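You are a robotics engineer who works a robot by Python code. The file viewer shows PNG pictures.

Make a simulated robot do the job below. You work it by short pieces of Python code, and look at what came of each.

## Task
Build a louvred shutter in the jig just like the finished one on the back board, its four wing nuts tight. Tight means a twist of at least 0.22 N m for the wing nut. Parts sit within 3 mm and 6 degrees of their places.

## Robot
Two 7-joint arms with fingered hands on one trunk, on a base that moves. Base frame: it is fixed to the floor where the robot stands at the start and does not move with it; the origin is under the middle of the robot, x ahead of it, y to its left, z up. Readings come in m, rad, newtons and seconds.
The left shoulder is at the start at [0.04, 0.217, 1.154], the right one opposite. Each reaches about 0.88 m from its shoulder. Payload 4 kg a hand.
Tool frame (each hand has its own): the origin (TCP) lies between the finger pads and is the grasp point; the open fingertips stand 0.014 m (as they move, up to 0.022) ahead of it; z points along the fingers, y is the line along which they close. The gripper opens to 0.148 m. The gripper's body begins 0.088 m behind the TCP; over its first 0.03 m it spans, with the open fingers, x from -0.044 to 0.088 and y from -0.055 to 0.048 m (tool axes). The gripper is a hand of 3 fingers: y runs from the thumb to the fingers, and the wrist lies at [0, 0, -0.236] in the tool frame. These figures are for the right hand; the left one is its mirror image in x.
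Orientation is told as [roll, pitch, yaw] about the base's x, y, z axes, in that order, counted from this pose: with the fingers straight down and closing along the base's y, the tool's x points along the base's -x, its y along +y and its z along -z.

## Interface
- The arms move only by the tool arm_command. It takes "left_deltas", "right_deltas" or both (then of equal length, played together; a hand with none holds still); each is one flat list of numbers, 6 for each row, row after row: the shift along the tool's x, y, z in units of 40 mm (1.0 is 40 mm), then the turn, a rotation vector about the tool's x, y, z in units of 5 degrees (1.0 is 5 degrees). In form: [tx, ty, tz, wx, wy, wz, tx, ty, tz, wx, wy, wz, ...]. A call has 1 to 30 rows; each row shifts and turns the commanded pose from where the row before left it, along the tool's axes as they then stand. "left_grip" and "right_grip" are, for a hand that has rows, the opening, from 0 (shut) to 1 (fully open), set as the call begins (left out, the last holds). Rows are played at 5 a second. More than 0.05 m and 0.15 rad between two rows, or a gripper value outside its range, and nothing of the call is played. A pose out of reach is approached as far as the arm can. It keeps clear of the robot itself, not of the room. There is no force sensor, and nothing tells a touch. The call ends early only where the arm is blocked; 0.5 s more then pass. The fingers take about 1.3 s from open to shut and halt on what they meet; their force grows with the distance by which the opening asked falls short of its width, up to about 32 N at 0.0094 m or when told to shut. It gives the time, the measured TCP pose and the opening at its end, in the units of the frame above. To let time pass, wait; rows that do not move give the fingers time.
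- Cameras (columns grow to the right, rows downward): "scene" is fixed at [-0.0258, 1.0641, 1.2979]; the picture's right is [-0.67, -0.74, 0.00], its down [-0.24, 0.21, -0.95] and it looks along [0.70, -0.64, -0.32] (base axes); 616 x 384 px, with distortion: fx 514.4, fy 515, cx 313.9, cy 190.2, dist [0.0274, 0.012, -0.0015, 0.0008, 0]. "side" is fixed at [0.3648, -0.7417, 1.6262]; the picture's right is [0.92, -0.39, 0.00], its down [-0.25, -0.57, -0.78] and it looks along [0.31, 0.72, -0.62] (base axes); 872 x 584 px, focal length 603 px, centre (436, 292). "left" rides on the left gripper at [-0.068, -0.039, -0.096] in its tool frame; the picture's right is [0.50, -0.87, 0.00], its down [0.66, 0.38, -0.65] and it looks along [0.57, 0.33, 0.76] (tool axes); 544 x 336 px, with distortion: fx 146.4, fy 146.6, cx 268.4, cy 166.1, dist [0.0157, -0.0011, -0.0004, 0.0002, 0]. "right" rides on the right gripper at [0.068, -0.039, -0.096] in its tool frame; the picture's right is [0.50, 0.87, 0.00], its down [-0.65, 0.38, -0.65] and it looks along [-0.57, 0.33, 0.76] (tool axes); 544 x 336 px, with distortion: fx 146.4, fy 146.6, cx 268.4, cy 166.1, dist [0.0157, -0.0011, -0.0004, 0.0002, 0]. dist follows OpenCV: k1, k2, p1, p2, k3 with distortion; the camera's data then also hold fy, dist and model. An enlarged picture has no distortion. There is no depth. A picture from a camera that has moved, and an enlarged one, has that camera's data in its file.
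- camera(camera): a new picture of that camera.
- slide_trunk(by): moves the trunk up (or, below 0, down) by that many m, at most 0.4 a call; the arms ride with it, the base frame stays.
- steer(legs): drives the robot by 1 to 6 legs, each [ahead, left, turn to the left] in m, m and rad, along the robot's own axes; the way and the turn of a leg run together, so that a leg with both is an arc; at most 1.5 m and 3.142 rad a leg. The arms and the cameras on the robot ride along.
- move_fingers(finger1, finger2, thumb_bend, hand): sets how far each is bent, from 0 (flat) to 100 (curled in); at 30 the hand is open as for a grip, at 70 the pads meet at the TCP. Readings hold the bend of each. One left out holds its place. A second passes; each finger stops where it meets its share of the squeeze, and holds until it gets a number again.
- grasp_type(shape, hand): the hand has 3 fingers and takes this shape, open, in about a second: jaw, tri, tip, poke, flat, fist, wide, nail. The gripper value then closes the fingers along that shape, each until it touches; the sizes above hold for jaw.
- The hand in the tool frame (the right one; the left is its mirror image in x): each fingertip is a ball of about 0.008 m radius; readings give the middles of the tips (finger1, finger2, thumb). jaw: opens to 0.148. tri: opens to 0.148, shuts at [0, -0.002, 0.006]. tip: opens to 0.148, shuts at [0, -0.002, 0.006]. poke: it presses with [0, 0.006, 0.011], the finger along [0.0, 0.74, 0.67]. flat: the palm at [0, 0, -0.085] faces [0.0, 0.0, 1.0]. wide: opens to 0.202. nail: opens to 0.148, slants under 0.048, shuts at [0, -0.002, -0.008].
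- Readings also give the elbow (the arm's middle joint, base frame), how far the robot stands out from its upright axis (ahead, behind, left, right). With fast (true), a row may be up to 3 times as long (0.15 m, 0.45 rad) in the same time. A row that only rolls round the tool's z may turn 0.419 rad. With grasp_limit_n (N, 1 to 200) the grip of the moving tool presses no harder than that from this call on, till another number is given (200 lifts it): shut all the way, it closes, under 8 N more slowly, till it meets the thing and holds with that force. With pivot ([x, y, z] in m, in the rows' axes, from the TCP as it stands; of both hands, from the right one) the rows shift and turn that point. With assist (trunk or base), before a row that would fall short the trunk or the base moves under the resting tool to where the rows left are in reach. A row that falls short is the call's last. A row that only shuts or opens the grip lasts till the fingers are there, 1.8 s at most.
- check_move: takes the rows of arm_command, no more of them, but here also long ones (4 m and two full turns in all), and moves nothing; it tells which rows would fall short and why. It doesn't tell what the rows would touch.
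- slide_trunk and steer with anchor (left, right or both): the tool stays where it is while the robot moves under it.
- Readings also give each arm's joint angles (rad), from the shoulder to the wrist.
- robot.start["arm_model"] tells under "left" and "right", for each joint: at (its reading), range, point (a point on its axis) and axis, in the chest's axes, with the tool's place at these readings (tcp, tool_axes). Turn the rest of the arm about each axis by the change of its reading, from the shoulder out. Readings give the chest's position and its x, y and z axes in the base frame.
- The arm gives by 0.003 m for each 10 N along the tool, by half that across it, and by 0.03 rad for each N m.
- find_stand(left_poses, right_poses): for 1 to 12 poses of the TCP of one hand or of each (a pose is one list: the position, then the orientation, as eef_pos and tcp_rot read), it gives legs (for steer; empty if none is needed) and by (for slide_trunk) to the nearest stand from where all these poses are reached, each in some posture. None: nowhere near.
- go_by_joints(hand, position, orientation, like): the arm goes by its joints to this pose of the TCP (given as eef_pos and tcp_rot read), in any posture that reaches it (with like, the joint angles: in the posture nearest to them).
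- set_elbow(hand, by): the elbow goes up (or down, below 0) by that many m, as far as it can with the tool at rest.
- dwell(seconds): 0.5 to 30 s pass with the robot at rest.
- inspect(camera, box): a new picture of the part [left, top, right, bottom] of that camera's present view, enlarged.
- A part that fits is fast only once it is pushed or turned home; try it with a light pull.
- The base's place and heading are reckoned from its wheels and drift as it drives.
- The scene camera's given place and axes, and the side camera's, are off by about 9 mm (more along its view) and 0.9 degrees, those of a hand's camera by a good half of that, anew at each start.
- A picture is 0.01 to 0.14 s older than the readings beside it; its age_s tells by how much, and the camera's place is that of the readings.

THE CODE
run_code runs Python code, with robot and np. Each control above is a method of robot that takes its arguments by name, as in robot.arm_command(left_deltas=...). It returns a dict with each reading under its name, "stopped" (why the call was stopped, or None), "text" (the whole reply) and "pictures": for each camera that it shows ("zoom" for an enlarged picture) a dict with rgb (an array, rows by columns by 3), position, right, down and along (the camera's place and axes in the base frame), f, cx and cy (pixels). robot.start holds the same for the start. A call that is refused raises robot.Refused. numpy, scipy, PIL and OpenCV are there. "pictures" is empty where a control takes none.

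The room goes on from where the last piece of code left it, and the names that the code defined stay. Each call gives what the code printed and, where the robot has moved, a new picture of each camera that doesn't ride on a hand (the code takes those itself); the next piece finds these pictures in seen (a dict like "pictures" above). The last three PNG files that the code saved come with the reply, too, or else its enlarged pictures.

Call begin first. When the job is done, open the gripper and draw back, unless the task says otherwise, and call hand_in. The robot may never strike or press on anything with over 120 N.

Request:
begin()

```text
The code runs in /workdir/runs/start0.
clock: 0.0
left_eef_pos: [0.5382, 0.327, 1.0957]
left_tcp_rot: [0.001, 0.001, -0.001]
left_opening: 0.1478
left_shape: jaw
left_bend: [30.0, 30.0, 30.0]
left_fingertips: [[-0.0711, 0.0408, 0.0053], [0.0709, 0.0418, 0.006], [-0.0004, -0.0823, 0.0056]]
left_joint angles: [2.018, 0.789, -1.744, 1.381, -2.077, 2.215, -1.763]
left_elbow: [0.2941, 0.4567, 1.2696]
right_eef_pos: [0.3751, -0.4191, 1.1653]
right_tcp_rot: [0.0, 0.001, -0.001]
right_opening: 0.1477
right_shape: jaw
right_bend: [30.0, 30.0, 30.0]
right_fingertips: [[0.0708, 0.0405, 0.0061], [-0.0717, 0.041, 0.0056], [0.0, -0.0822, 0.0064]]
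right_joint angles: [-0.382, 2.042, 0.806, 1.765, -1.895, 2.3, 1.264]
right_elbow: [0.1276, -0.5318, 1.3173]
trunk travel left (down, up): [-0.325, 0.181]
robot x, y, heading: [-0.0034, -0.003, 0.004]
stands out: [0.633, 0.276, 0.526, 0.61]
chest position: [0.0043, -0.0003, 1.1535]
chest axes: [[1.0, 0.0, -0.0038], [0.0, 1.0, 0.0005], [0.0038, -0.0005, 1.0]]
at 0 s; pictures: scene, side
```

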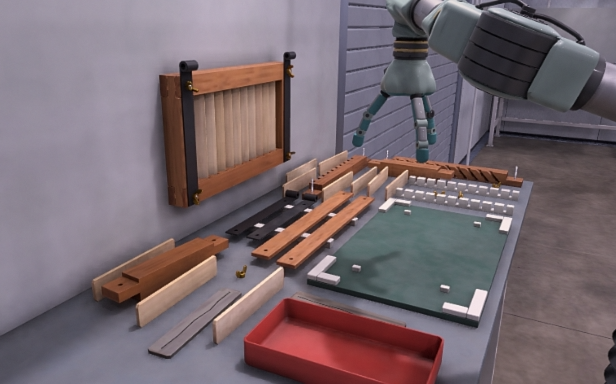

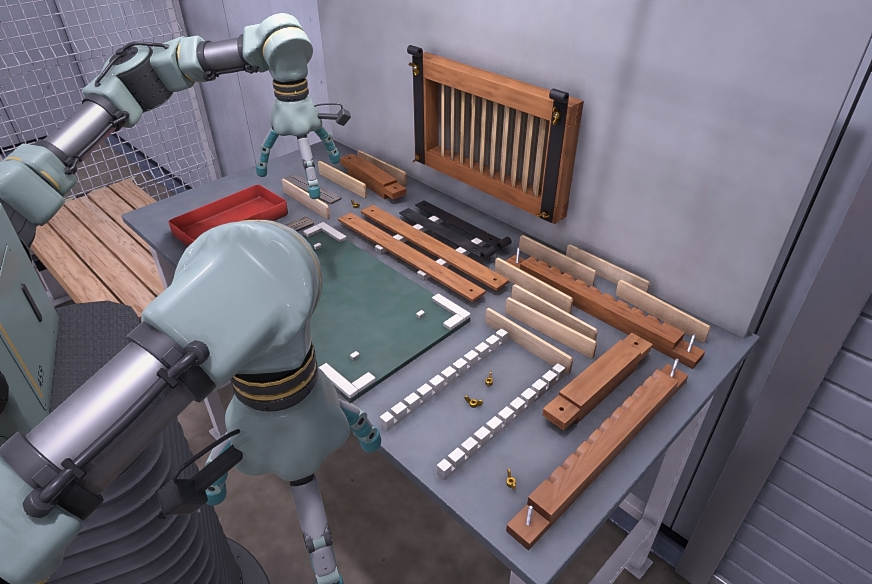

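```python
import json,os
print(os.getcwd())
print({k:v for k,v in robot.start.items() if k not in ('pictures','text')})
for k,v in robot.start['pictures'].items(): print(k,{a:b for a,b in v.items() if a!='rgb'})
r=robot.inspect(camera='side',box=[390,30,610,240])
print(r['text'])
r=robot.inspect(camera='scene',box=[140,40,320,220])
```

```text
/workdir/runs/start0
{'stopped': None, 'clock': 0.0, 'left_eef_pos': [0.5382, 0.327, 1.0957], 'left_tcp_rot': [0.001, 0.001, -0.001], 'left_opening': 0.1478, 'left_shape': 'jaw', 'left_bend': [30.0, 30.0, 30.0], 'left_fingertips': [[-0.0711, 0.0408, 0.0053], [0.0709, 0.0418, 0.006], [-0.0004, -0.0823, 0.0056]], 'left_joint angles': [2.018, 0.789, -1.744, 1.381, -2.077, 2.215, -1.763], 'left_elbow': [0.2941, 0.4567, 1.2696], 'right_eef_pos': [0.3751, -0.4191, 1.1653], 'right_tcp_rot': [0.0, 0.001, -0.001], 'right_opening': 0.1477, 'right_shape': 'jaw', 'right_bend': [30.0, 30.0, 30.0], 'right_fingertips': [[0.0708, 0.0405, 0.0061], [-0.0717, 0.041, 0.0056], [0.0, -0.0822, 0.0064]], 'right_joint angles': [-0.382, 2.042, 0.806, 1.765, -1.895, 2.3, 1.264], 'right_elbow': [0.1276, -0.5318, 1.3173], 'trunk travel left (down, up)': [-0.325, 0.181], 'robot x, y, heading': [-0.0034, -0.003, 0.004], 'stands out': [0.633, 0.276, 0.526, 0.61], 'chest position': [0.0043, -0.0003, 1.1535], 'chest axes': [[1.0, 0.0, -0.0038], [0.0, 1.0, 0.0005], [0.0038, -0.0005, 1.0]], 'arm_model': {'left': {'at': [2.01743, 0.78871, -1.74306, 1.38073, -2.07747, 2.21412, -1.76278], 'range': [[-1.15192, 2.96706], [-0.40143, 2.56563], [-2.56563, 2.56563], [0.03491, 2.51327], [-2.86234, 2.86234], [-2.86234, 2.86234], [-3.00197, 3.00197]], 'point': [[0.0356, 0.1469, 0.0009], [0.0356, 0.2171, 0.0009], [0.1051, 0.2948, 0.0344], [0.2884, 0.4554, 0.1173], [0.3753, 0.4316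, 0.1438], [0.5285, 0.3281, 0.1826], [0.5288, 0.3281, 0.1276]], 'axis': [[0.0, -1.0, 0.0005], [-0.4353, 0.0004, 0.9003], [-0.6344, -0.7096, -0.3064], [0.3194, 0.1203, -0.9399], [-0.811, 0.5477, -0.2055], [-0.1688, 0.8503, 0.4985], [-0.0068, 0.0006, 1.0]], 'slides': [False, False, False, False, False, False, False], 'tcp': [0.5301, 0.328, -0.0531], 'tool_axes': [[-1.0, -0.0002, -0.0068], [-0.0002, 1.0, -0.0006], [0.0068, -0.0006, -1.0]]}, 'right': {'at': [-0.38205, 2.04186, 0.80669, 1.76383, -1.89595, 2.29999, 1.26432], 'range': [[-1.15192, 2.96706], [-0.40143, 2.56563], [-2.56563, 2.56563], [0.03491, 2.51327], [-2.86234, 2.86234], [-2.86234, 2.86234], [-3.00197, 3.00197]], 'point': [[0.0356, -0.1459, 0.001], [0.0356, -0.216, 0.0011], [0.0539, -0.3136, 0.0473], [0.1232, -0.5316, 0.1656], [0.2072, -0.5121, 0.2026], [0.3644, -0.4191, 0.2508], [0.3648, -0.4191, 0.1958]], 'axis': [[0.0, -1.0, 0.0005], [-0.9293, 0.0002, 0.3692], [0.1676, -0.8909, 0.4222], [-0.4434, 0.3144, 0.8394], [0.832, 0.4927, 0.2549], [0.2652, 0.8253, -0.4986], [0.0068, -0.0003, -1.0]], 'slides': [False, False, False, False, False, False, False], 'tcp': [0.366, -0.4191, 0.0151], 'tool_axes': [[-1.0, 0.0007, -0.0068], [0.0007, 1.0, -0.0003], [0.0068, -0.0003, -1.0]]}}}
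scene {'position': array([-0.0258,  1.0641,  1.2979]), 'right': array([-0.6708, -0.7416,  0.    ]), 'down': array([-0.2354,  0.213 , -0.9483]), 'along': array([ 0.7033, -0.6361, -0.3175]), 'f': 514.4, 'cx': 313.9, 'cy': 190.2, 'fy': 515.0, 'dist': array([ 0.0274,  0.012 , -0.0015,  0.0008,  0.    ]), 'model': 'radial', 'age_s': 0.03}
right {'position': array([ 0.31  , -0.4602,  1.2614]), 'right': array([-4.999e-01,  8.661e-01, -4.000e-04]), 'down': array([0.6553, 0.3786, 0.6537]), 'along': array([ 0.5663,  0.3265, -0.7568]), 'f': 146.4, 'cx': 268.4, 'cy': 166.1, 'fy': 146.6, 'dist': array([ 0.0157, -0.0011, -0.0004,  0.0002,  0.    ]), 'model': 'radial', 'age_s': 0.03}
left {'position': array([0.6069, 0.2881, 1.192 ]), 'right': array([-0.4994, -0.8663,  0.    ]), 'down': array([-0.6553,  0.3778,  0.6541]), 'along': array([-0.5667,  0.3266, -0.7564]), 'f': 146.4, 'cx': 268.4, 'cy': 166.1, 'fy': 146.6, 'dist': array([ 0.0157, -0.0011, -0.0004,  0.0002,  0.    ]), 'model': 'radial', 'age_s': 0.032}
side {'position': array([ 0.3648, -0.7417,  1.6262]), 'right': array([ 0.919 , -0.3944,  0.    ]), 'down': array([-0.2451, -0.5712, -0.7834]), 'along': array([ 0.3089,  0.7199, -0.6215]), 'f': 603.2, 'cx': 436.0, 'cy': 292.0, 'age_s': 0.042}
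2.78 times; it has an f, cx and cy of its own
at 0 s; pictures: 002_zoom.png, 003_zoom.png
```

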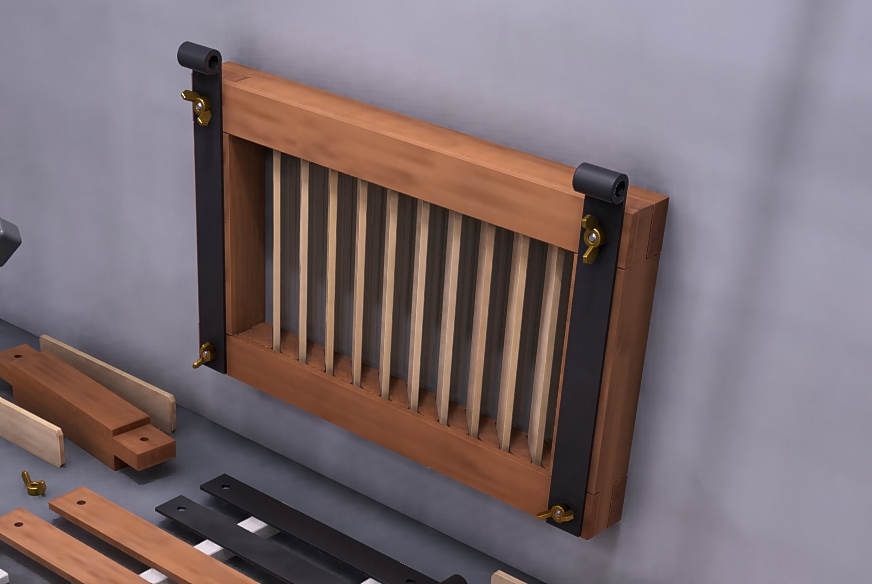

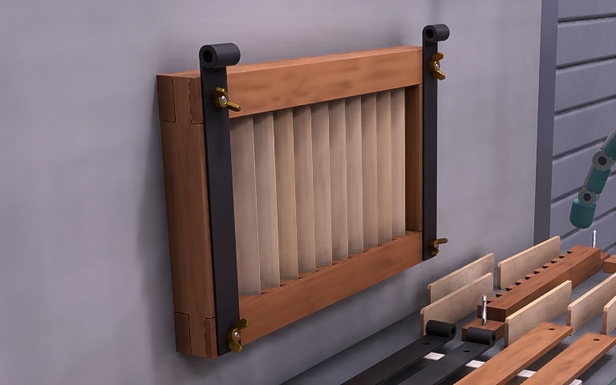

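```python
r=robot.inspect(camera='side',box=[480,220,730,400])
r=robot.inspect(camera='side',box=[470,340,720,560])
r=robot.inspect(camera='side',box=[290,190,530,410])
```

```text
at 0 s; pictures: 004_zoom.png, 005_zoom.png, 006_zoom.png
```

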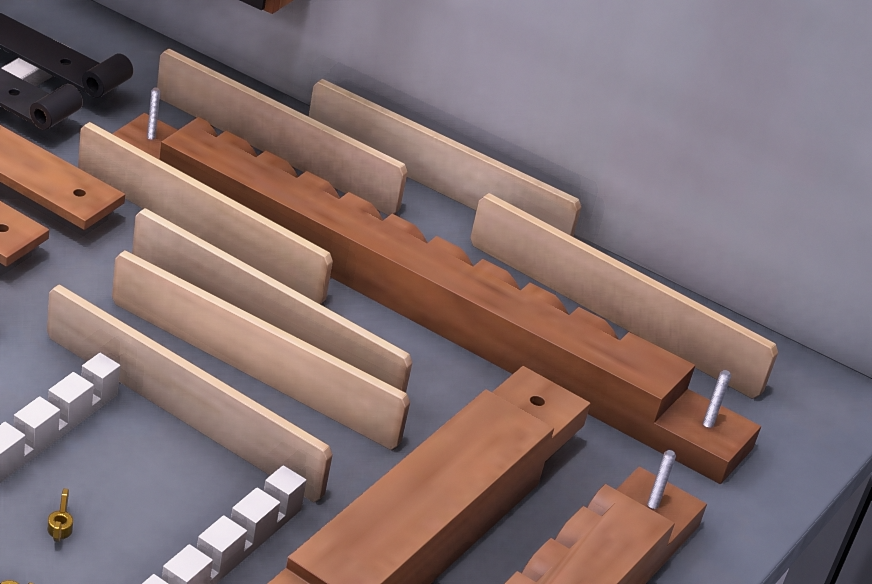

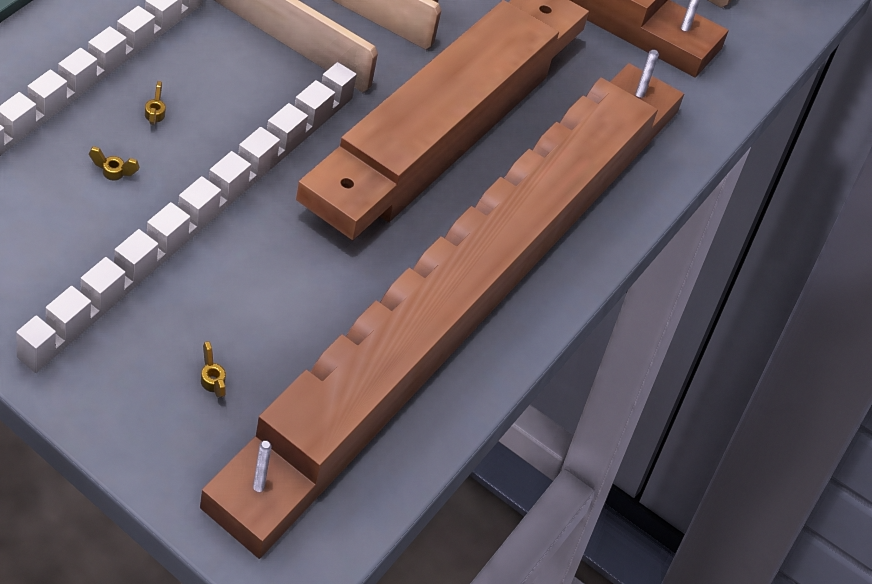

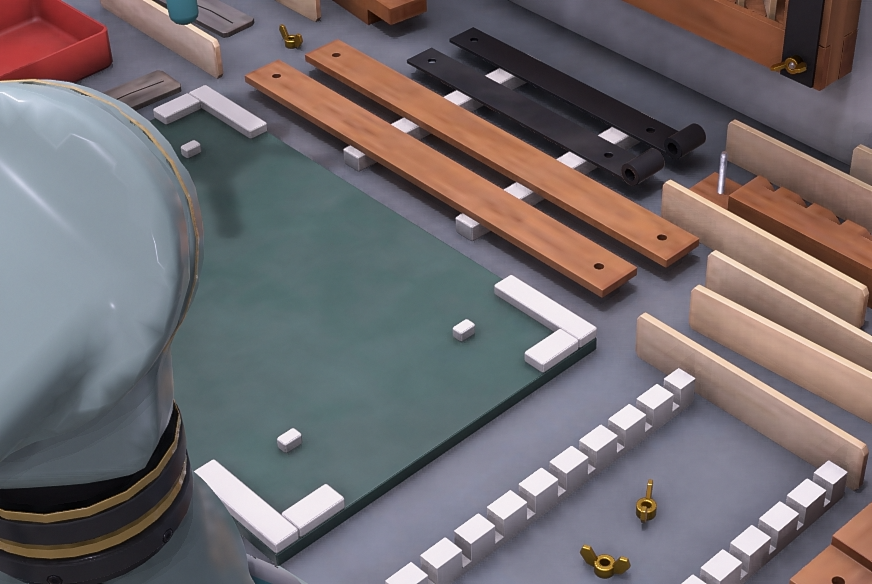

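```python
r=robot.inspect(camera='side',box=[250,130,440,260])
r=robot.inspect(camera='scene',box=[70,190,330,370])
r=robot.inspect(camera='scene',box=[270,130,540,300])
```

```text
at 0 s; pictures: 007_zoom.png, 008_zoom.png, 009_zoom.png
```

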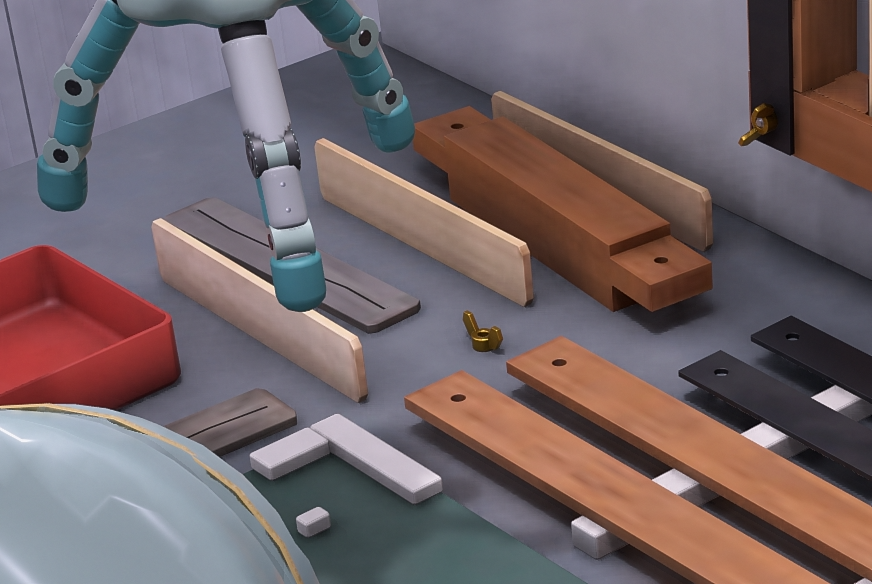

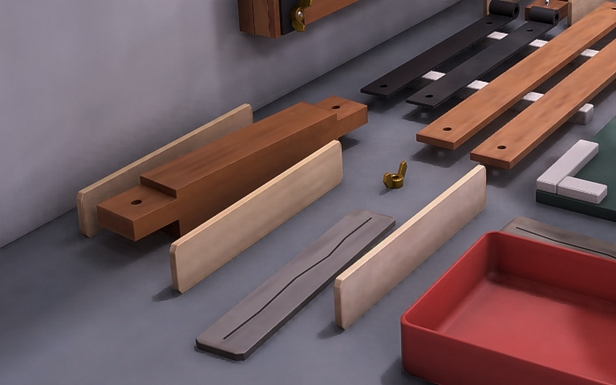

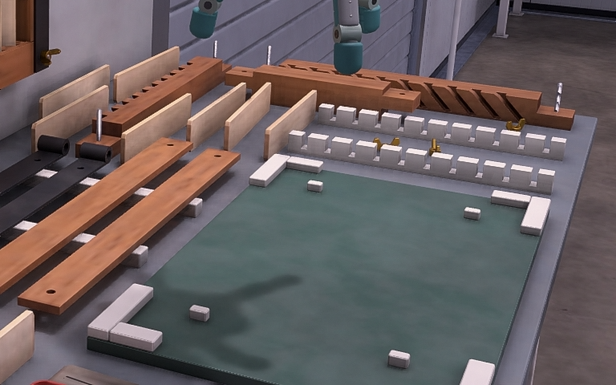

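```python
import time, cv2
from scipy.spatial.transform import Rotation as Rot
from scipy.optimize import least_squares
from PIL import Image, ImageDraw
np.set_printoptions(precision=4,suppress=True,linewidth=160)
R0=np.diag([-1.,1,-1])
def rpy2R(r): return Rot.from_euler('xyz',r).as_matrix()@R0
def R2rpy(R): return Rot.from_matrix(R@R0.T).as_euler('xyz')
def camK(p):
    return np.array([[p['f'],0,p['cx']],[0,p.get('fy',p['f']),p['cy']],[0,0,1.]]), np.array(p.get('dist',np.zeros(5)),float)
def camR(p): return np.array([p['right'],p['down'],p['along']],float).T
def ray(p,uv):
    K,d=camK(p)
    x=cv2.undistortPoints(np.array([[uv]],float),K,d)[0,0]
    v=camR(p)@np.array([x[0],x[1],1.]); return np.array(p['position'],float),v/np.linalg.norm(v)
def onz(p,uv,z):
    o,v=ray(p,uv); return o+v*(z-o[2])/v[2]
def proj(p,P):
    K,d=camK(p); P=np.atleast_2d(P)
    X=(P-p['position'])@camR(p)
    return cv2.projectPoints(X.astype(float),np.zeros(3),np.zeros(3),K,d)[0][:,0]
def tri(obs):
    A=np.zeros((3,3));b=np.zeros(3);rs=[ray(p,uv) for p,uv in obs]
    for o,v in rs:
        M=np.eye(3)-np.outer(v,v);A+=M;b+=M@o
    P=np.linalg.solve(A,b)
    return P,[float(np.linalg.norm(np.cross(P-o,v))) for o,v in rs]
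S=robot.start['pictures']
for n,a,b in [('jigFL',(325,257),(322,223)),('jigFR',(392,199),(470,314)),('nut',(241,275),(355,205)),('bolt',(516,167),(529,507)),('modelnut',(192,86),(414,67)),('modelnutR',(290,155),(545,214))]:
    print(n,tri([(S['scene'],a),(S['side'],b)]))
r=robot.camera(camera='left'); print(r['text']); 
Image.fromarray(r['pictures']['left']['rgb']).resize((1088,672)).save('l.png')
r=robot.camera(camera='right')
Image.fromarray(r['pictures']['right']['rgb']).resize((1088,672)).save('r.png')
print(r.keys())
```

```text
jigFL (array([0.5968, 0.471 , 0.8782]), [0.002694084419228279, 0.0026940844192283007])
jigFR (array([0.7808, 0.0623, 0.8509]), [0.003330487428577625, 0.003330487428577369])
nut (array([0.7079, 0.5842, 0.839 ]), [0.0012728853909759013, 0.001272885390975741])
bolt (array([ 0.6651, -0.3641,  0.8782]), [0.0012673192660540562, 0.0012673192660537754])
modelnut (array([0.8715, 0.5666, 1.1724]), [0.0008938975988358988, 0.0008938975988352251])
modelnutR (array([1.0259, 0.2017, 0.9454]), [0.0015695531176201588, 0.0015695531176200543])
taken
dict_keys(['stopped', 'text', 'taken', 'pictures'])
at 0 s; pictures: l.png, r.png
```

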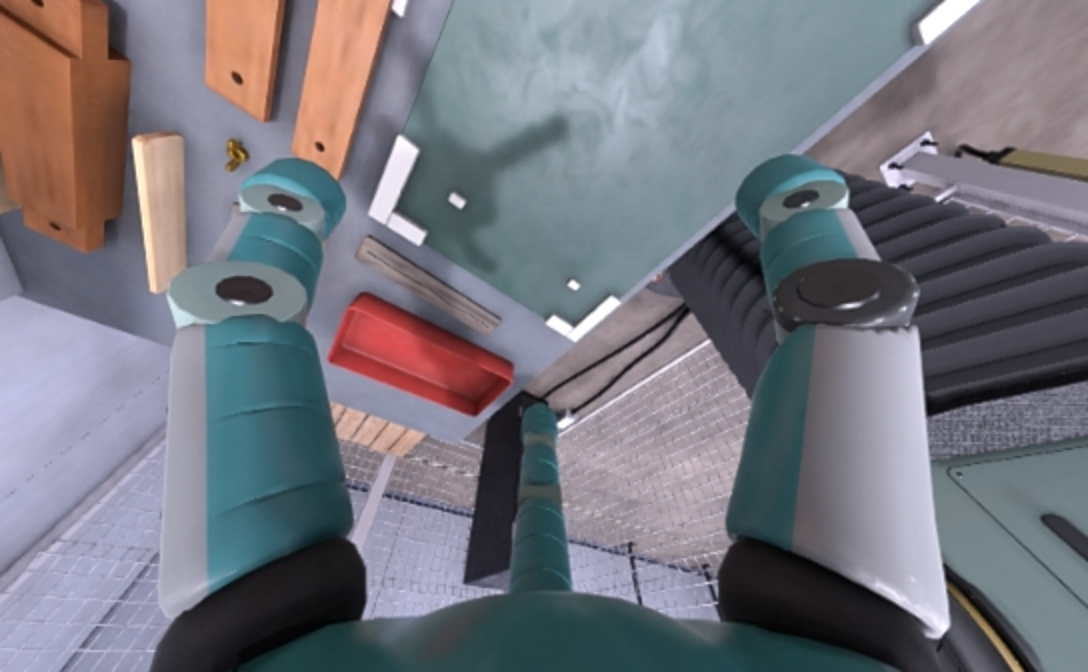

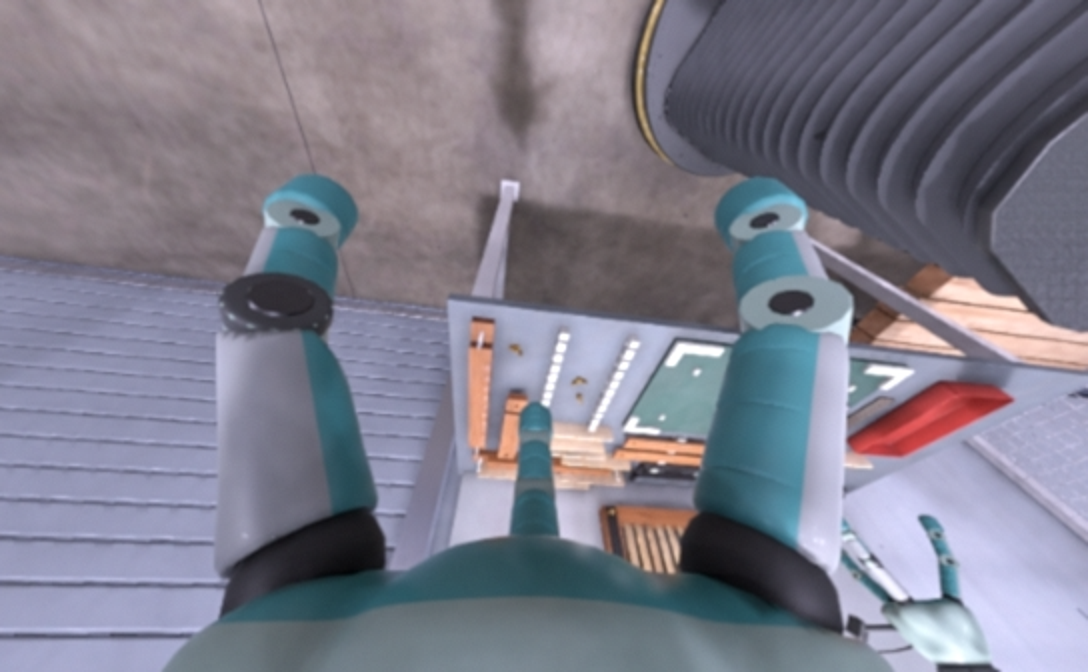

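```python
def ortho(p,z,org,ang,ur,vr,res=0.001):
    # u along the bench (to the right), v away from robot ; image: right=u, up=v
    ev=np.array([np.cos(ang),np.sin(ang),0]); eu=np.array([np.sin(ang),-np.cos(ang),0])
    us=np.arange(ur[0],ur[1],res); vs=np.arange(vr[1],vr[0],-res)
    U,V=np.meshgrid(us,vs)
    P=np.array([org[0],org[1],z])+U[...,None]*eu+V[...,None]*ev
    X=(P.reshape(-1,3)-p['position'])@camR(p)
    K,d=camK(p)
    zz=np.where(X[:,2]>1e-3,X[:,2],np.nan)
    x=X[:,0]/zz;y=X[:,1]/zz;r2=x*x+y*y
    r2=np.where(r2<6,r2,np.nan)
    k=1+d[0]*r2+d[1]*r2**2+d[4]*r2**3
    xd=x*k+2*d[2]*x*y+d[3]*(r2+2*x*x); yd=y*k+d[2]*(r2+2*y*y)+2*d[3]*x*y
    mx=np.nan_to_num(K[0,0]*xd+K[0,2],nan=-10).reshape(U.shape).astype(np.float32);my=np.nan_to_num(K[1,1]*yd+K[1,2],nan=-10).reshape(U.shape).astype(np.float32)
    return cv2.remap(p['rgb'],mx,my,cv2.INTER_CUBIC)
def grid(im,ur,vr,res,step=0.1,col=(255,255,0)):
    im=im.copy()
    for u in np.arange(np.ceil(ur[0]/step-1e-9)*step,ur[1],step):
        x=int(round((u-ur[0])/res)); ov=im.copy(); cv2.line(ov,(x,0),(x,im.shape[0]),col,1); im=cv2.addWeighted(ov,.35,im,.65,0); cv2.putText(im,'%.2f'%u,(x+2,12),0,.4,col,1)
    for v in np.arange(np.ceil(vr[0]/step-1e-9)*step,vr[1],step):
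        y=int(round((vr[1]-v)/res)); ov=im.copy(); cv2.line(ov,(0,y),(im.shape[1],y),col,1); im=cv2.addWeighted(ov,.35,im,.65,0); cv2.putText(im,'%.2f'%v,(2,y-2),0,.4,col,1)
    return im
ang=np.radians(24)
ur=(-0.8,0.9);vr=(0.3,1.2)
for c in ('side','scene'):
    im=ortho(S[c],0.835,(0,0),ang,ur,vr,0.00125)
    Image.fromarray(grid(im,ur,vr,0.00125)).save(c+'_o.png')
```

```text
at 0 s; pictures: side_o.png, scene_o.png
```

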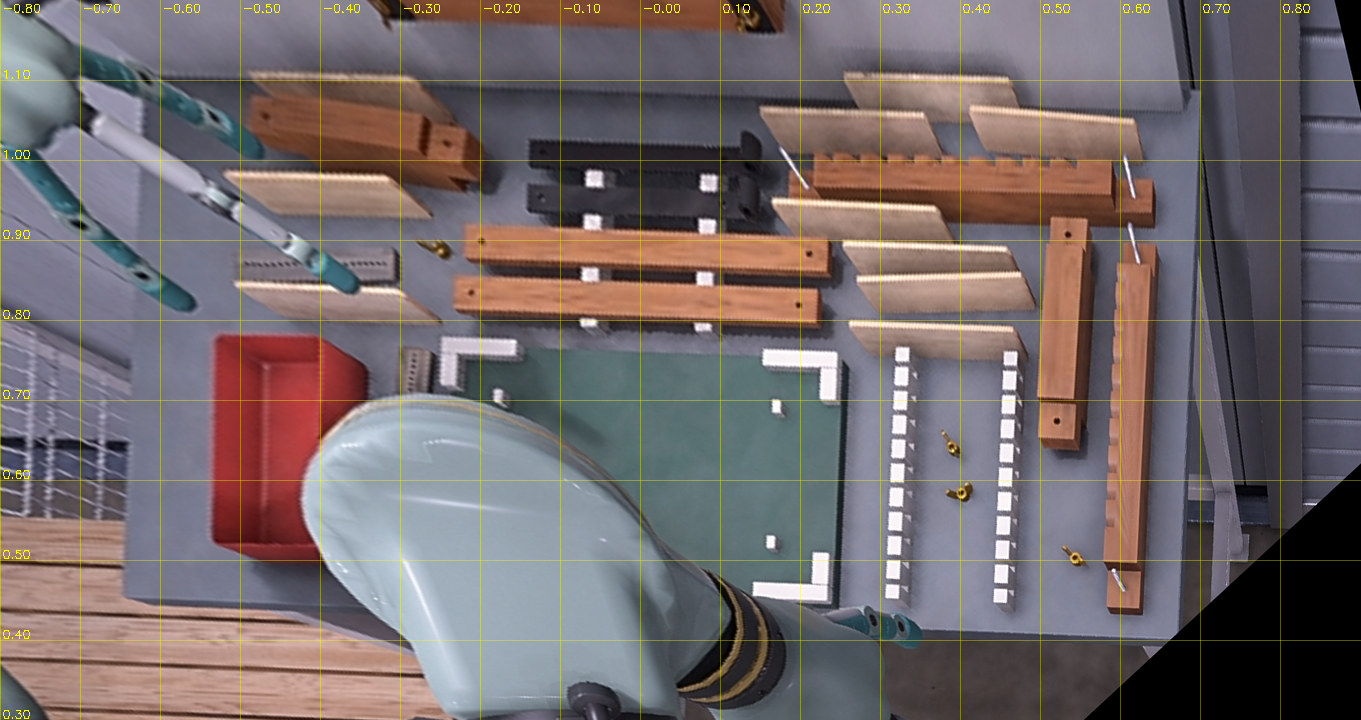

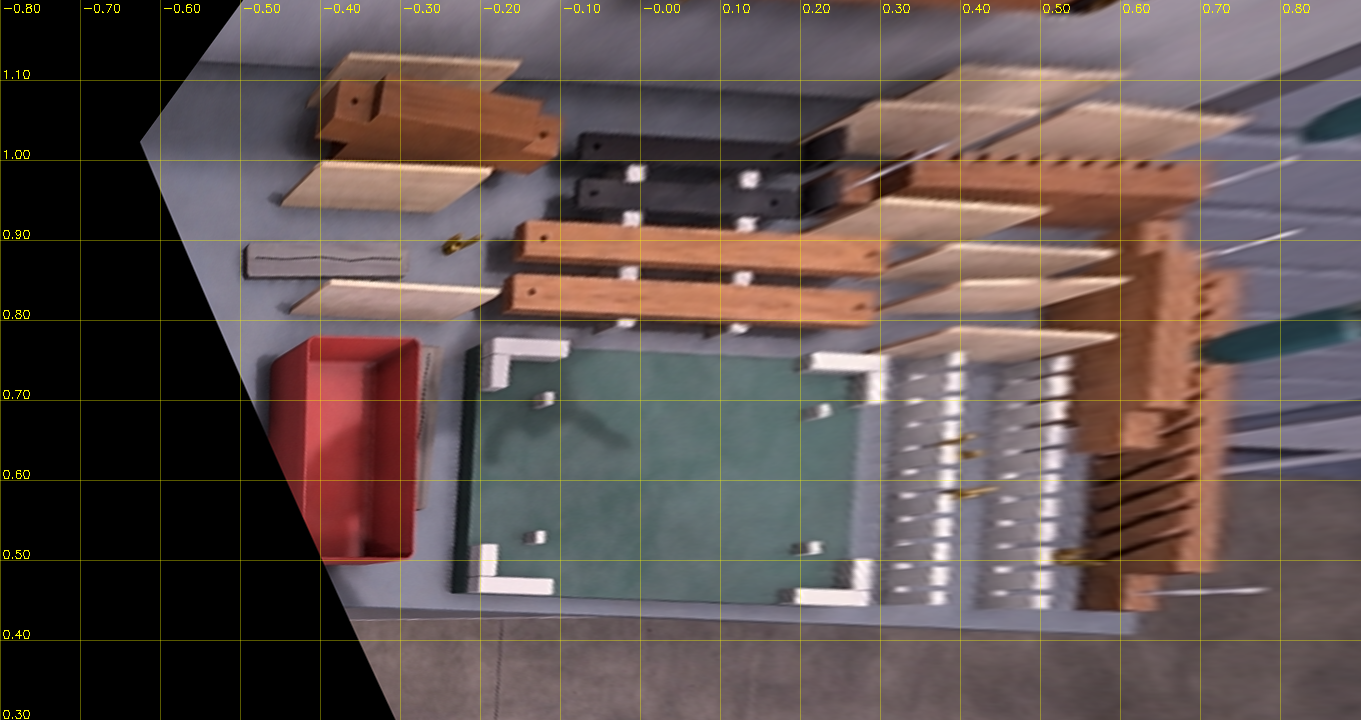

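```python
lib=r'''
import numpy as np, cv2, pickle, time
from scipy.spatial.transform import Rotation as Rot
ST={}
def upd(r):
    for k,v in r.items():
        if k not in('pictures','text'): ST[k]=v
    return r
def pose(h): return np.array(ST[h+'_eef_pos'],float), rpy2R(ST[h+'_tcp_rot'])
AM=robot.start['arm_model']
def fk(h,q,full=False):
    m=AM[h]; R=np.eye(3); t=np.zeros(3); pts=[];axs=[]
    for i in range(7):
        a=np.array(m['axis'][i]);a=a/np.linalg.norm(a);p=np.array(m['point'][i])
        pts.append(R@p+t);axs.append(R@a)
        Ri=Rot.from_rotvec(a*(q[i]-m['at'][i])).as_matrix()
        t=R@(p-Ri@p)+t; R=R@Ri
    P=R@np.array(m['tcp'])+t; Rt=R@np.array(m['tool_axes']).T
    if full: return P,Rt,np.array(pts),np.array(axs)
    return P,Rt
'''
exec(lib)
upd(robot.start)
for h in('left','right'):
    P,Rt,pts,axs=fk(h,ST[h+'_joint angles'],True)
    print(P,pts,np.linalg.norm(pts[3]-pts[1]),np.linalg.norm(pts[5]-pts[3]),np.linalg.norm(pts[5]-P))
ang=np.radians(22)
ev=np.array([np.cos(ang),np.sin(ang),0]); eu=np.array([np.sin(ang),-np.cos(ang),0])
def B0(u,v,z): return u*eu+v*ev+np.array([0,0,z])
for (u,v) in [(0.35,1.06),(0.40,0.96),(0.0,1.0),(0.0,0.6)]:
    for pit in (0,-0.5):
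        try:
            r=robot.find_stand(right_poses=[list(B0(u,v,0.87))+[0,pit,ang]])
            print(u,v,pit,r['text'])
        except Exception as e: print(e)
```

```text
[ 0.5298  0.3281 -0.0531] [[0.0356 0.1469 0.0009]
 [0.0356 0.2171 0.0009]
 [0.1051 0.2948 0.0344]
 [0.2883 0.4555 0.1174]
 [0.3752 0.4317 0.1439]
 [0.5284 0.3282 0.1826]
 [0.5287 0.3282 0.1276]] 0.36639281281680486 0.27949488298009456 0.2357054517797409
[ 0.3657 -0.4188  0.0148] [[ 0.0356 -0.1459  0.001 ]
 [ 0.0356 -0.216   0.0011]
 [ 0.0539 -0.3136  0.0473]
 [ 0.1232 -0.5316  0.1656]
 [ 0.2072 -0.512   0.2025]
 [ 0.3644 -0.4188  0.2505]
 [ 0.3647 -0.4188  0.1955]] 0.36652062795741785 0.27945076526489515 0.23570543056704119
0.35 1.06 0 legs: None
by: None
0.35 1.06 -0.5 legs: [[0.3, -0.15, 0.0], [0.0, 0.0, 1.571]]
by: -0.1
0.4 0.96 0 legs: [[0.3, -0.15, 0.0], [0.0, 0.0, 1.571]]
by: -0.1
0.4 0.96 -0.5 legs: [[0.3, 0.0, 0.0], [0.0, 0.0, 0.524]]
by: -0.2
0.0 1.0 0 legs: [[0.225, 0.075, 0.0], [0.0, 0.0, 1.571]]
by: -0.1
0.0 1.0 -0.5 legs: [[0.15, 0.225, 0.0], [0.0, 0.0, 1.047]]
by: -0.2
0.0 0.6 0 legs: [[0.15, 0.075, 0.0]]
by: 0.0
0.0 0.6 -0.5 legs: [[0.075, 0.075, 0.0]]
by: 0.0
at 0 s; pictures: scene, side
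```

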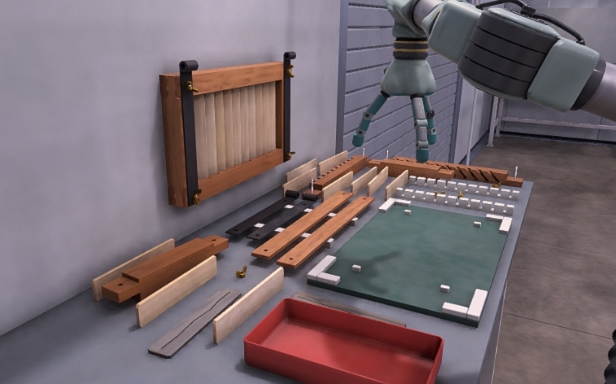

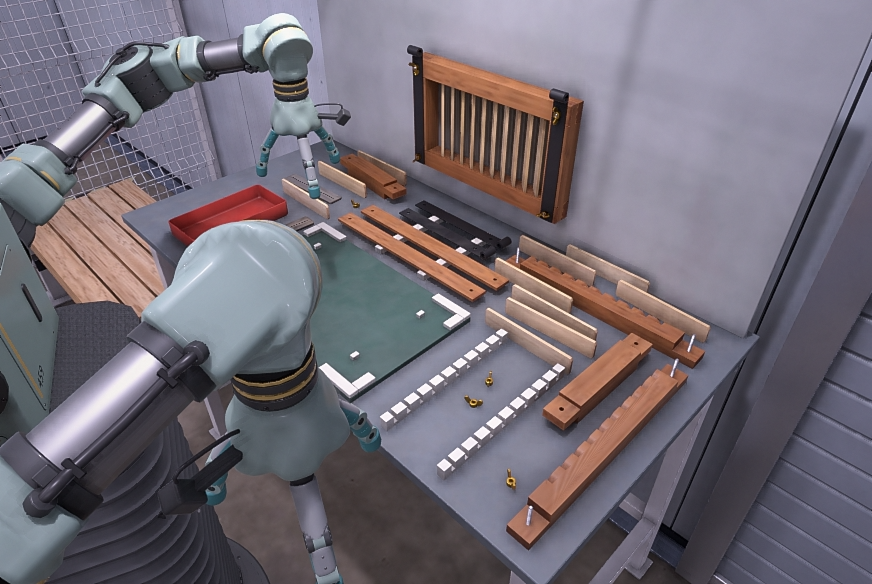

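```python
lib2=r'''
def rows_between(P0,Ra,P1,Rb,step,rstep,n=None):
    d=P1-P0; rv=Rot.from_matrix(Ra.T@Rb).as_rotvec()
    if n is None: n=max(1,int(np.ceil(max(np.linalg.norm(d)/step,np.linalg.norm(rv)/rstep)-1e-9)))
    rows=[];R=Ra
    for i in range(n):
        rows.append(list(R.T@d/n/0.04)+list(rv/n/np.radians(5)))
        R=R@Rot.from_rotvec(rv/n).as_matrix()
    return rows
def path_rows(P0,Ra,wps,step,rstep):
    rows=[]
    for w in wps:
        P1,Rb=w[0],w[1]
        if Rb is None: Rb=Ra
        rows+=rows_between(P0,Ra,np.array(P1,float),Rb,w[2] if len(w)>2 else step,rstep); P0,Ra=np.array(P1,float),Rb
    return rows
def play(h,rows,grip=None,**kw):
    r=None
    for i in range(0,len(rows),30):
        a={h+'_deltas':[float(x) for row in rows[i:i+30] for x in row]}
        if grip is not None and i==0: a[h+'_grip']=float(grip)
        r=upd(robot.arm_command(**a,**kw))
        if r['stopped']: print('STOPPED',r['stopped']); break
    return r
def err(h,P,R):
    P0,Ra=pose(h); return P-P0, Rot.from_matrix(R@Ra.T).as_rotvec()
def goto(h,P,R=None,step=0.03,rstep=0.1,grip=None,fix=1,via=[],tol=0.0004,**kw):
    P0,Ra=pose(h)
    if R is None:R=Ra
    P=np.array(P,float)
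    r=play(h,path_rows(P0,Ra,list(via)+[(P,R)],step,rstep),grip,**kw)
    for i in range(fix):
        if r['stopped']: break
        e,w=err(h,P,R)
        if np.linalg.norm(e)<tol and np.linalg.norm(w)<0.003: break
        if np.linalg.norm(e)>0.02: print('large err',e); break
        P0,Ra=pose(h); r=play(h,rows_between(P0,Ra,P,R,0.02,0.1))
    return r
def chk(h,wps):
    P0,Ra=pose(h)
    rows=path_rows(P0,Ra,wps,0.15,0.4)[:30]
    return robot.check_move(**{h+'_deltas':[float(x) for row in rows for x in row]})['text']
PICS=[]
def snap(h,box=None):
    r=robot.inspect(camera=h,box=[int(b) for b in box]) if box is not None else robot.camera(camera=h)
    p=dict(list(r['pictures'].values())[0]); p['cam']=h;p['box']=box
    if h in('left','right'): p['tP'],p['tR']=pose(h)
    p['id']=len(PICS);PICS.append(p); return p
def show(im,name,s=1):
    if isinstance(im,dict): im=im['rgb']
    if s!=1: im=cv2.resize(im,None,fx=s,fy=s,interpolation=cv2.INTER_CUBIC)
    Image.fromarray(im).save(name+'.png')
'''
exec(lib2)
P,R=pose('right')
Rn=rpy2R([0,0.7,0.3])
print(chk('right',[(P+[0.05,0,0],Rn)]))
r=goto('right',P+[0.0,0,0],rpy2R([0,0,1.2]))
print(r['text'])
p1=snap('right');show(p1,'a',2)
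print({a:b for a,b in p1.items() if a!='rgb'})
```

```text
right hand would fall short: row 2 (row 2: joint 2, 6 at its end (1 is at the shoulder); short by 0.007 m and 0.087 rad; another posture of the arm reaches the last pose; with assist the robot looks for a place from which the rows are in reach)
right fingertips at the last pose, as now bent (base frame): [[0.356, -0.398, 1.207], [0.46, -0.366, 1.116], [0.444, -0.499, 1.161]]
clock: 4.4
left_eef_pos: [0.538, 0.3273, 1.0955]
left_tcp_rot: [0.001, 0.001, -0.001]
left_opening: 0.1478
left_shape: jaw
left_bend: [30.0, 30.0, 30.0]
left_fingertips: [[-0.0711, 0.0408, 0.0053], [0.0709, 0.0418, 0.006], [-0.0004, -0.0823, 0.0056]]
left_joint angles: [2.019, 0.789, -1.745, 1.379, -2.077, 2.217, -1.765]
left_elbow: [0.2941, 0.4567, 1.2696]
right_eef_pos: [0.3745, -0.4196, 1.1664]
right_tcp_rot: [-0.003, 0.003, 1.2]
right_opening: 0.1477
right_shape: jaw
right_bend: [30.0, 30.0, 30.0]
right_fingertips: [[0.0708, 0.0405, 0.0061], [-0.0717, 0.041, 0.0056], [0.0, -0.0822, 0.0064]]
right_joint angles: [-0.312, 2.075, 0.703, 1.766, -1.819, 2.224, 0.087]
right_elbow: [0.1195, -0.5294, 1.3296]
right joints allow a turn about the tool's z of: [3.142, -2.967]
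trunk travel left (down, up): [-0.325, 0.181]
robot x, y, heading: [-0.0034, -0.003, 0.004]
stands out: [0.633, 0.276, 0.526, 0.605]
chest position: [0.0052, -0.0008, 1.1536]
chest axes: [[1.0, 0.0, -0.0038], [0.0, 1.0, 0.0004], [0.0038, -0.0004, 1.0]]
{'position': array([ 0.3861, -0.4967,  1.2632]), 'right': array([-0.9882, -0.1534, -0.0036]), 'down': array([-0.1188,  0.7491,  0.6516]), 'along': array([-0.0972,  0.6444, -0.7585]), 'f': 146.4, 'cx': 268.4, 'cy': 166.1, 'fy': 146.6, 'dist': array([ 0.0157, -0.0011, -0.0004,  0.0002,  0.    ]), 'model': 'radial', 'age_s': 0.022, 'cam': 'right', 'box': None, 'tP': array([ 0.3745, -0.4196,  1.1664]), 'tR': array([[-0.3624, -0.932 ,  0.0017],
       [-0.932 ,  0.3623, -0.0039],
       [ 0.003 , -0.003 , -1.    ]]), 'id': 0}
at 4 s; pictures: scene, side, a.png
```

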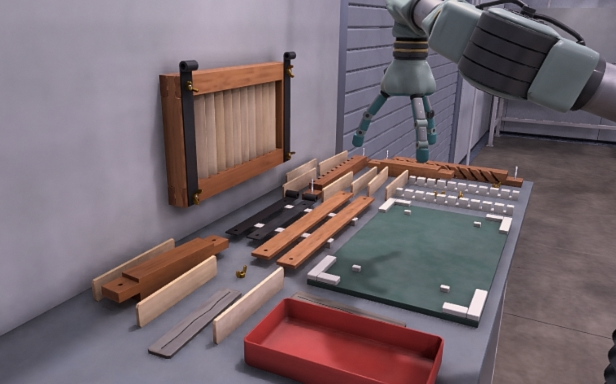

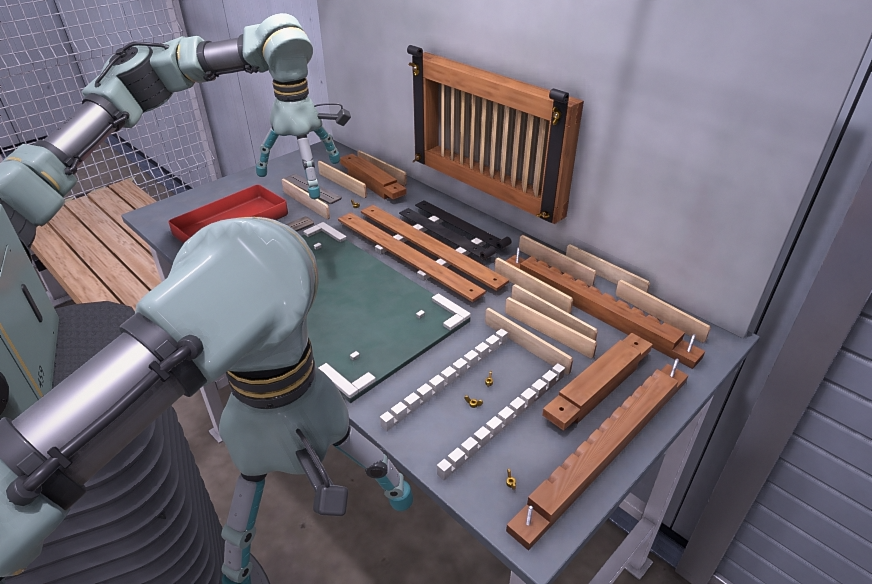

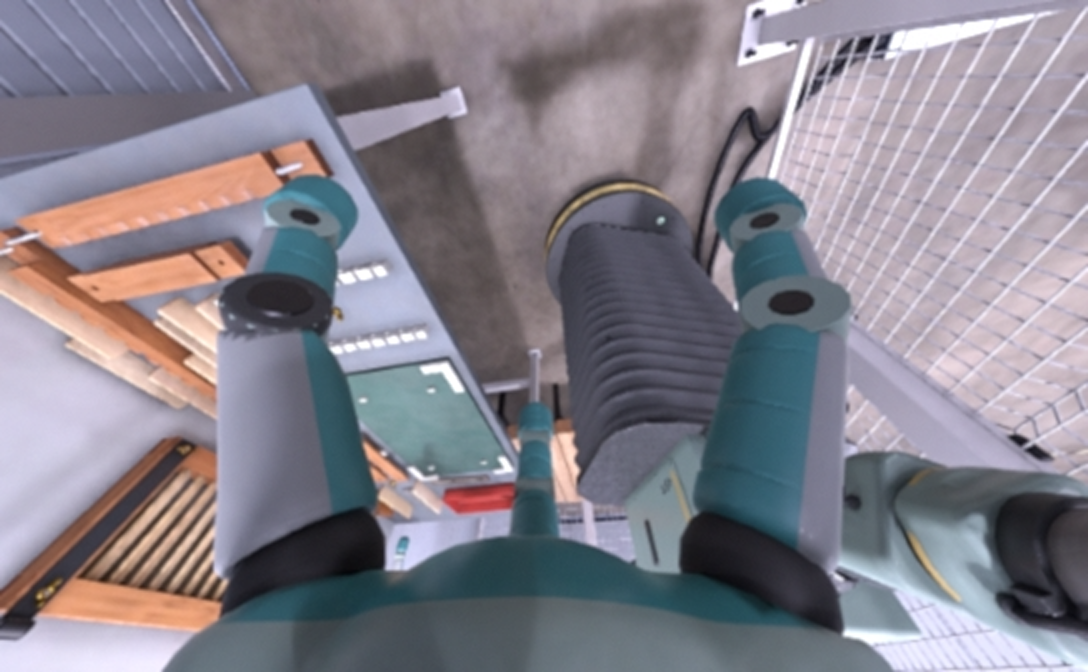

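```python
outs=[]
for z in (0.80,0.86):
    row=[]
    for p in (S['side'],S['right'],p1):
        im=ortho(p,z,(0,0),0,(-0.35,0.35),(-0.3,0.5),0.0016)
        row.append(grid(im,(-0.35,0.35),(-0.3,0.5),0.0016))
    outs.append(np.hstack(row))
show(np.vstack(outs),'a')
```

```text
at 4 s; pictures: a.png
```

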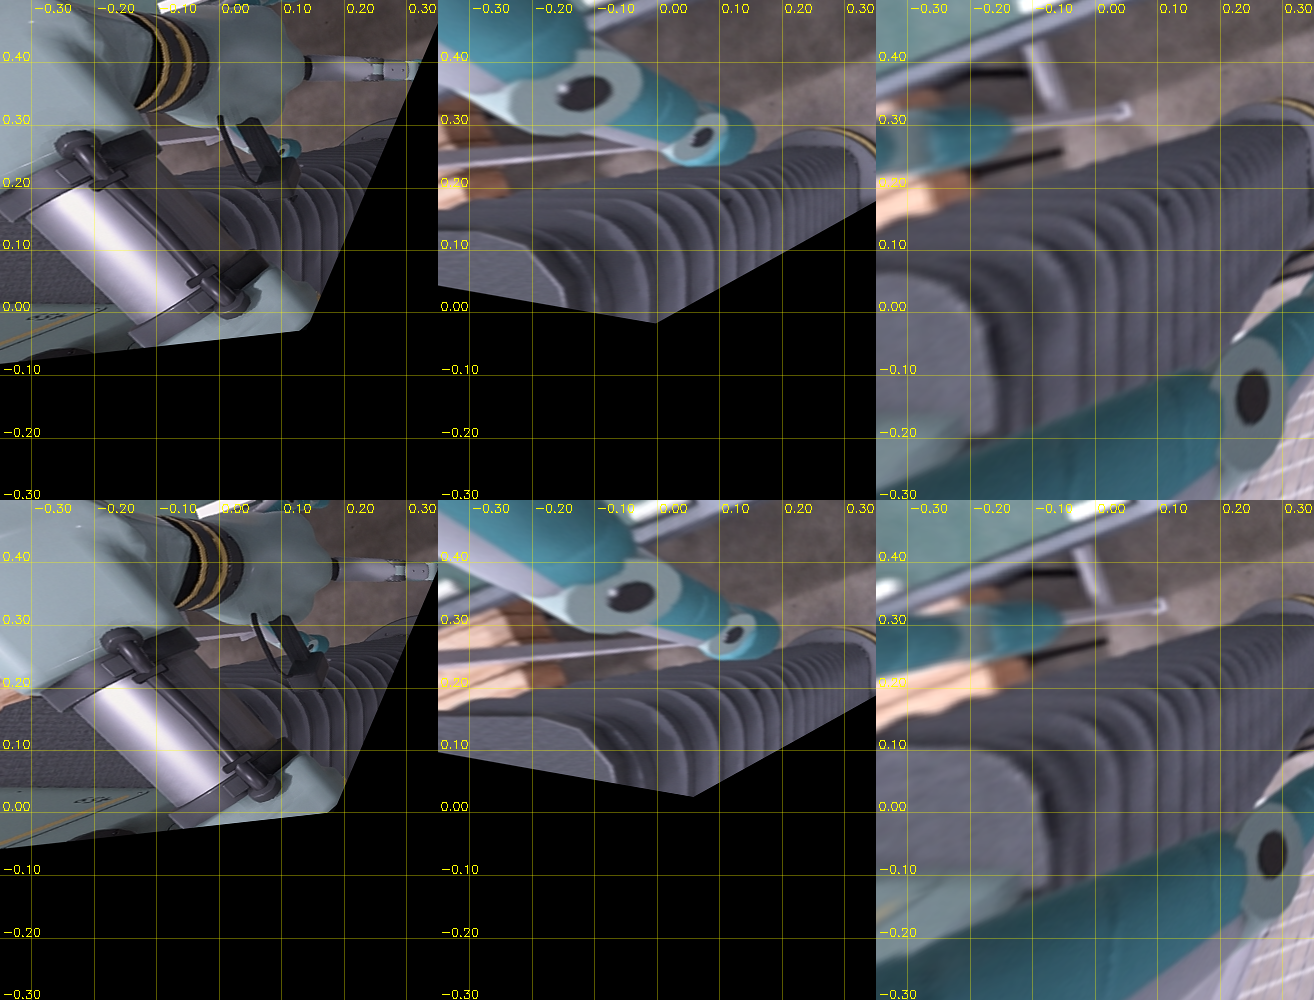

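```python
outs=[]
for z in (0.97,1.02):
    row=[]
    for p in (S['side'],S['right'],p1):
        im=ortho(p,z,(0,0),0,(-0.35,0.35),(-0.3,0.5),0.0016)
        row.append(grid(im,(-0.35,0.35),(-0.3,0.5),0.0016))
    outs.append(np.hstack(row))
show(np.vstack(outs),'a')
```

```text
at 4 s; pictures: a.png
```

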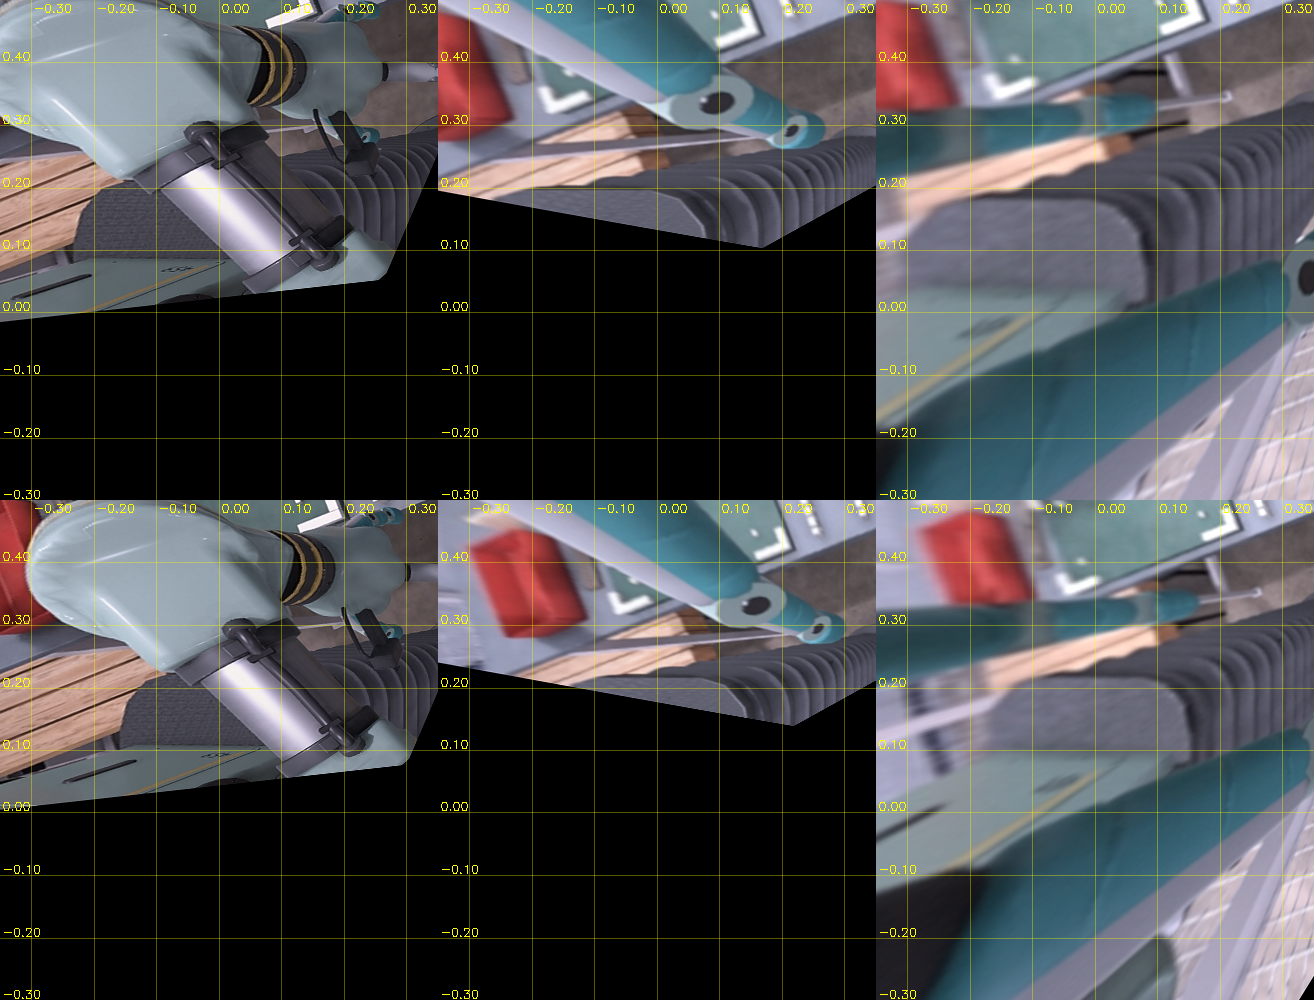

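```python
r=upd(robot.steer(legs=[[0,0,float(np.radians(22)-0.004)],[0.14,0,0]]))
print(r['text'])
```

```text
clock: 7.5
left_eef_pos: [0.5105, 0.5564, 1.0938]
left_tcp_rot: [0.003, 0.005, 0.378]
left_opening: 0.1478
left_shape: jaw
left_bend: [30.0, 30.0, 30.0]
left_fingertips: [[-0.0711, 0.0408, 0.0053], [0.0709, 0.0418, 0.006], [-0.0004, -0.0823, 0.0056]]
left_joint angles: [2.018, 0.787, -1.745, 1.377, -2.077, 2.217, -1.766]
left_elbow: [0.2329, 0.5826, 1.2733]
right_eef_pos: [0.6339, -0.1995, 1.1668]
right_tcp_rot: [-0.003, 0.002, 1.58]
right_opening: 0.1477
right_shape: jaw
right_bend: [30.0, 30.0, 30.0]
right_fingertips: [[0.0708, 0.0405, 0.0061], [-0.0717, 0.041, 0.0056], [0.0, -0.0822, 0.0064]]
right_joint angles: [-0.314, 2.077, 0.703, 1.766, -1.817, 2.222, 0.087]
right_elbow: [0.4377, -0.393, 1.3313]
trunk travel left (down, up): [-0.324, 0.181]
robot x, y, heading: [0.1276, 0.0502, 0.376]
stands out: [0.635, 0.276, 0.525, 0.605]
chest position: [0.1349, 0.054, 1.1523]
chest axes: [[0.9291, 0.3697, -0.0053], [-0.3697, 0.9292, 0.0005], [0.0051, 0.0015, 1.0]]
at 8 s; pictures: scene, side
```

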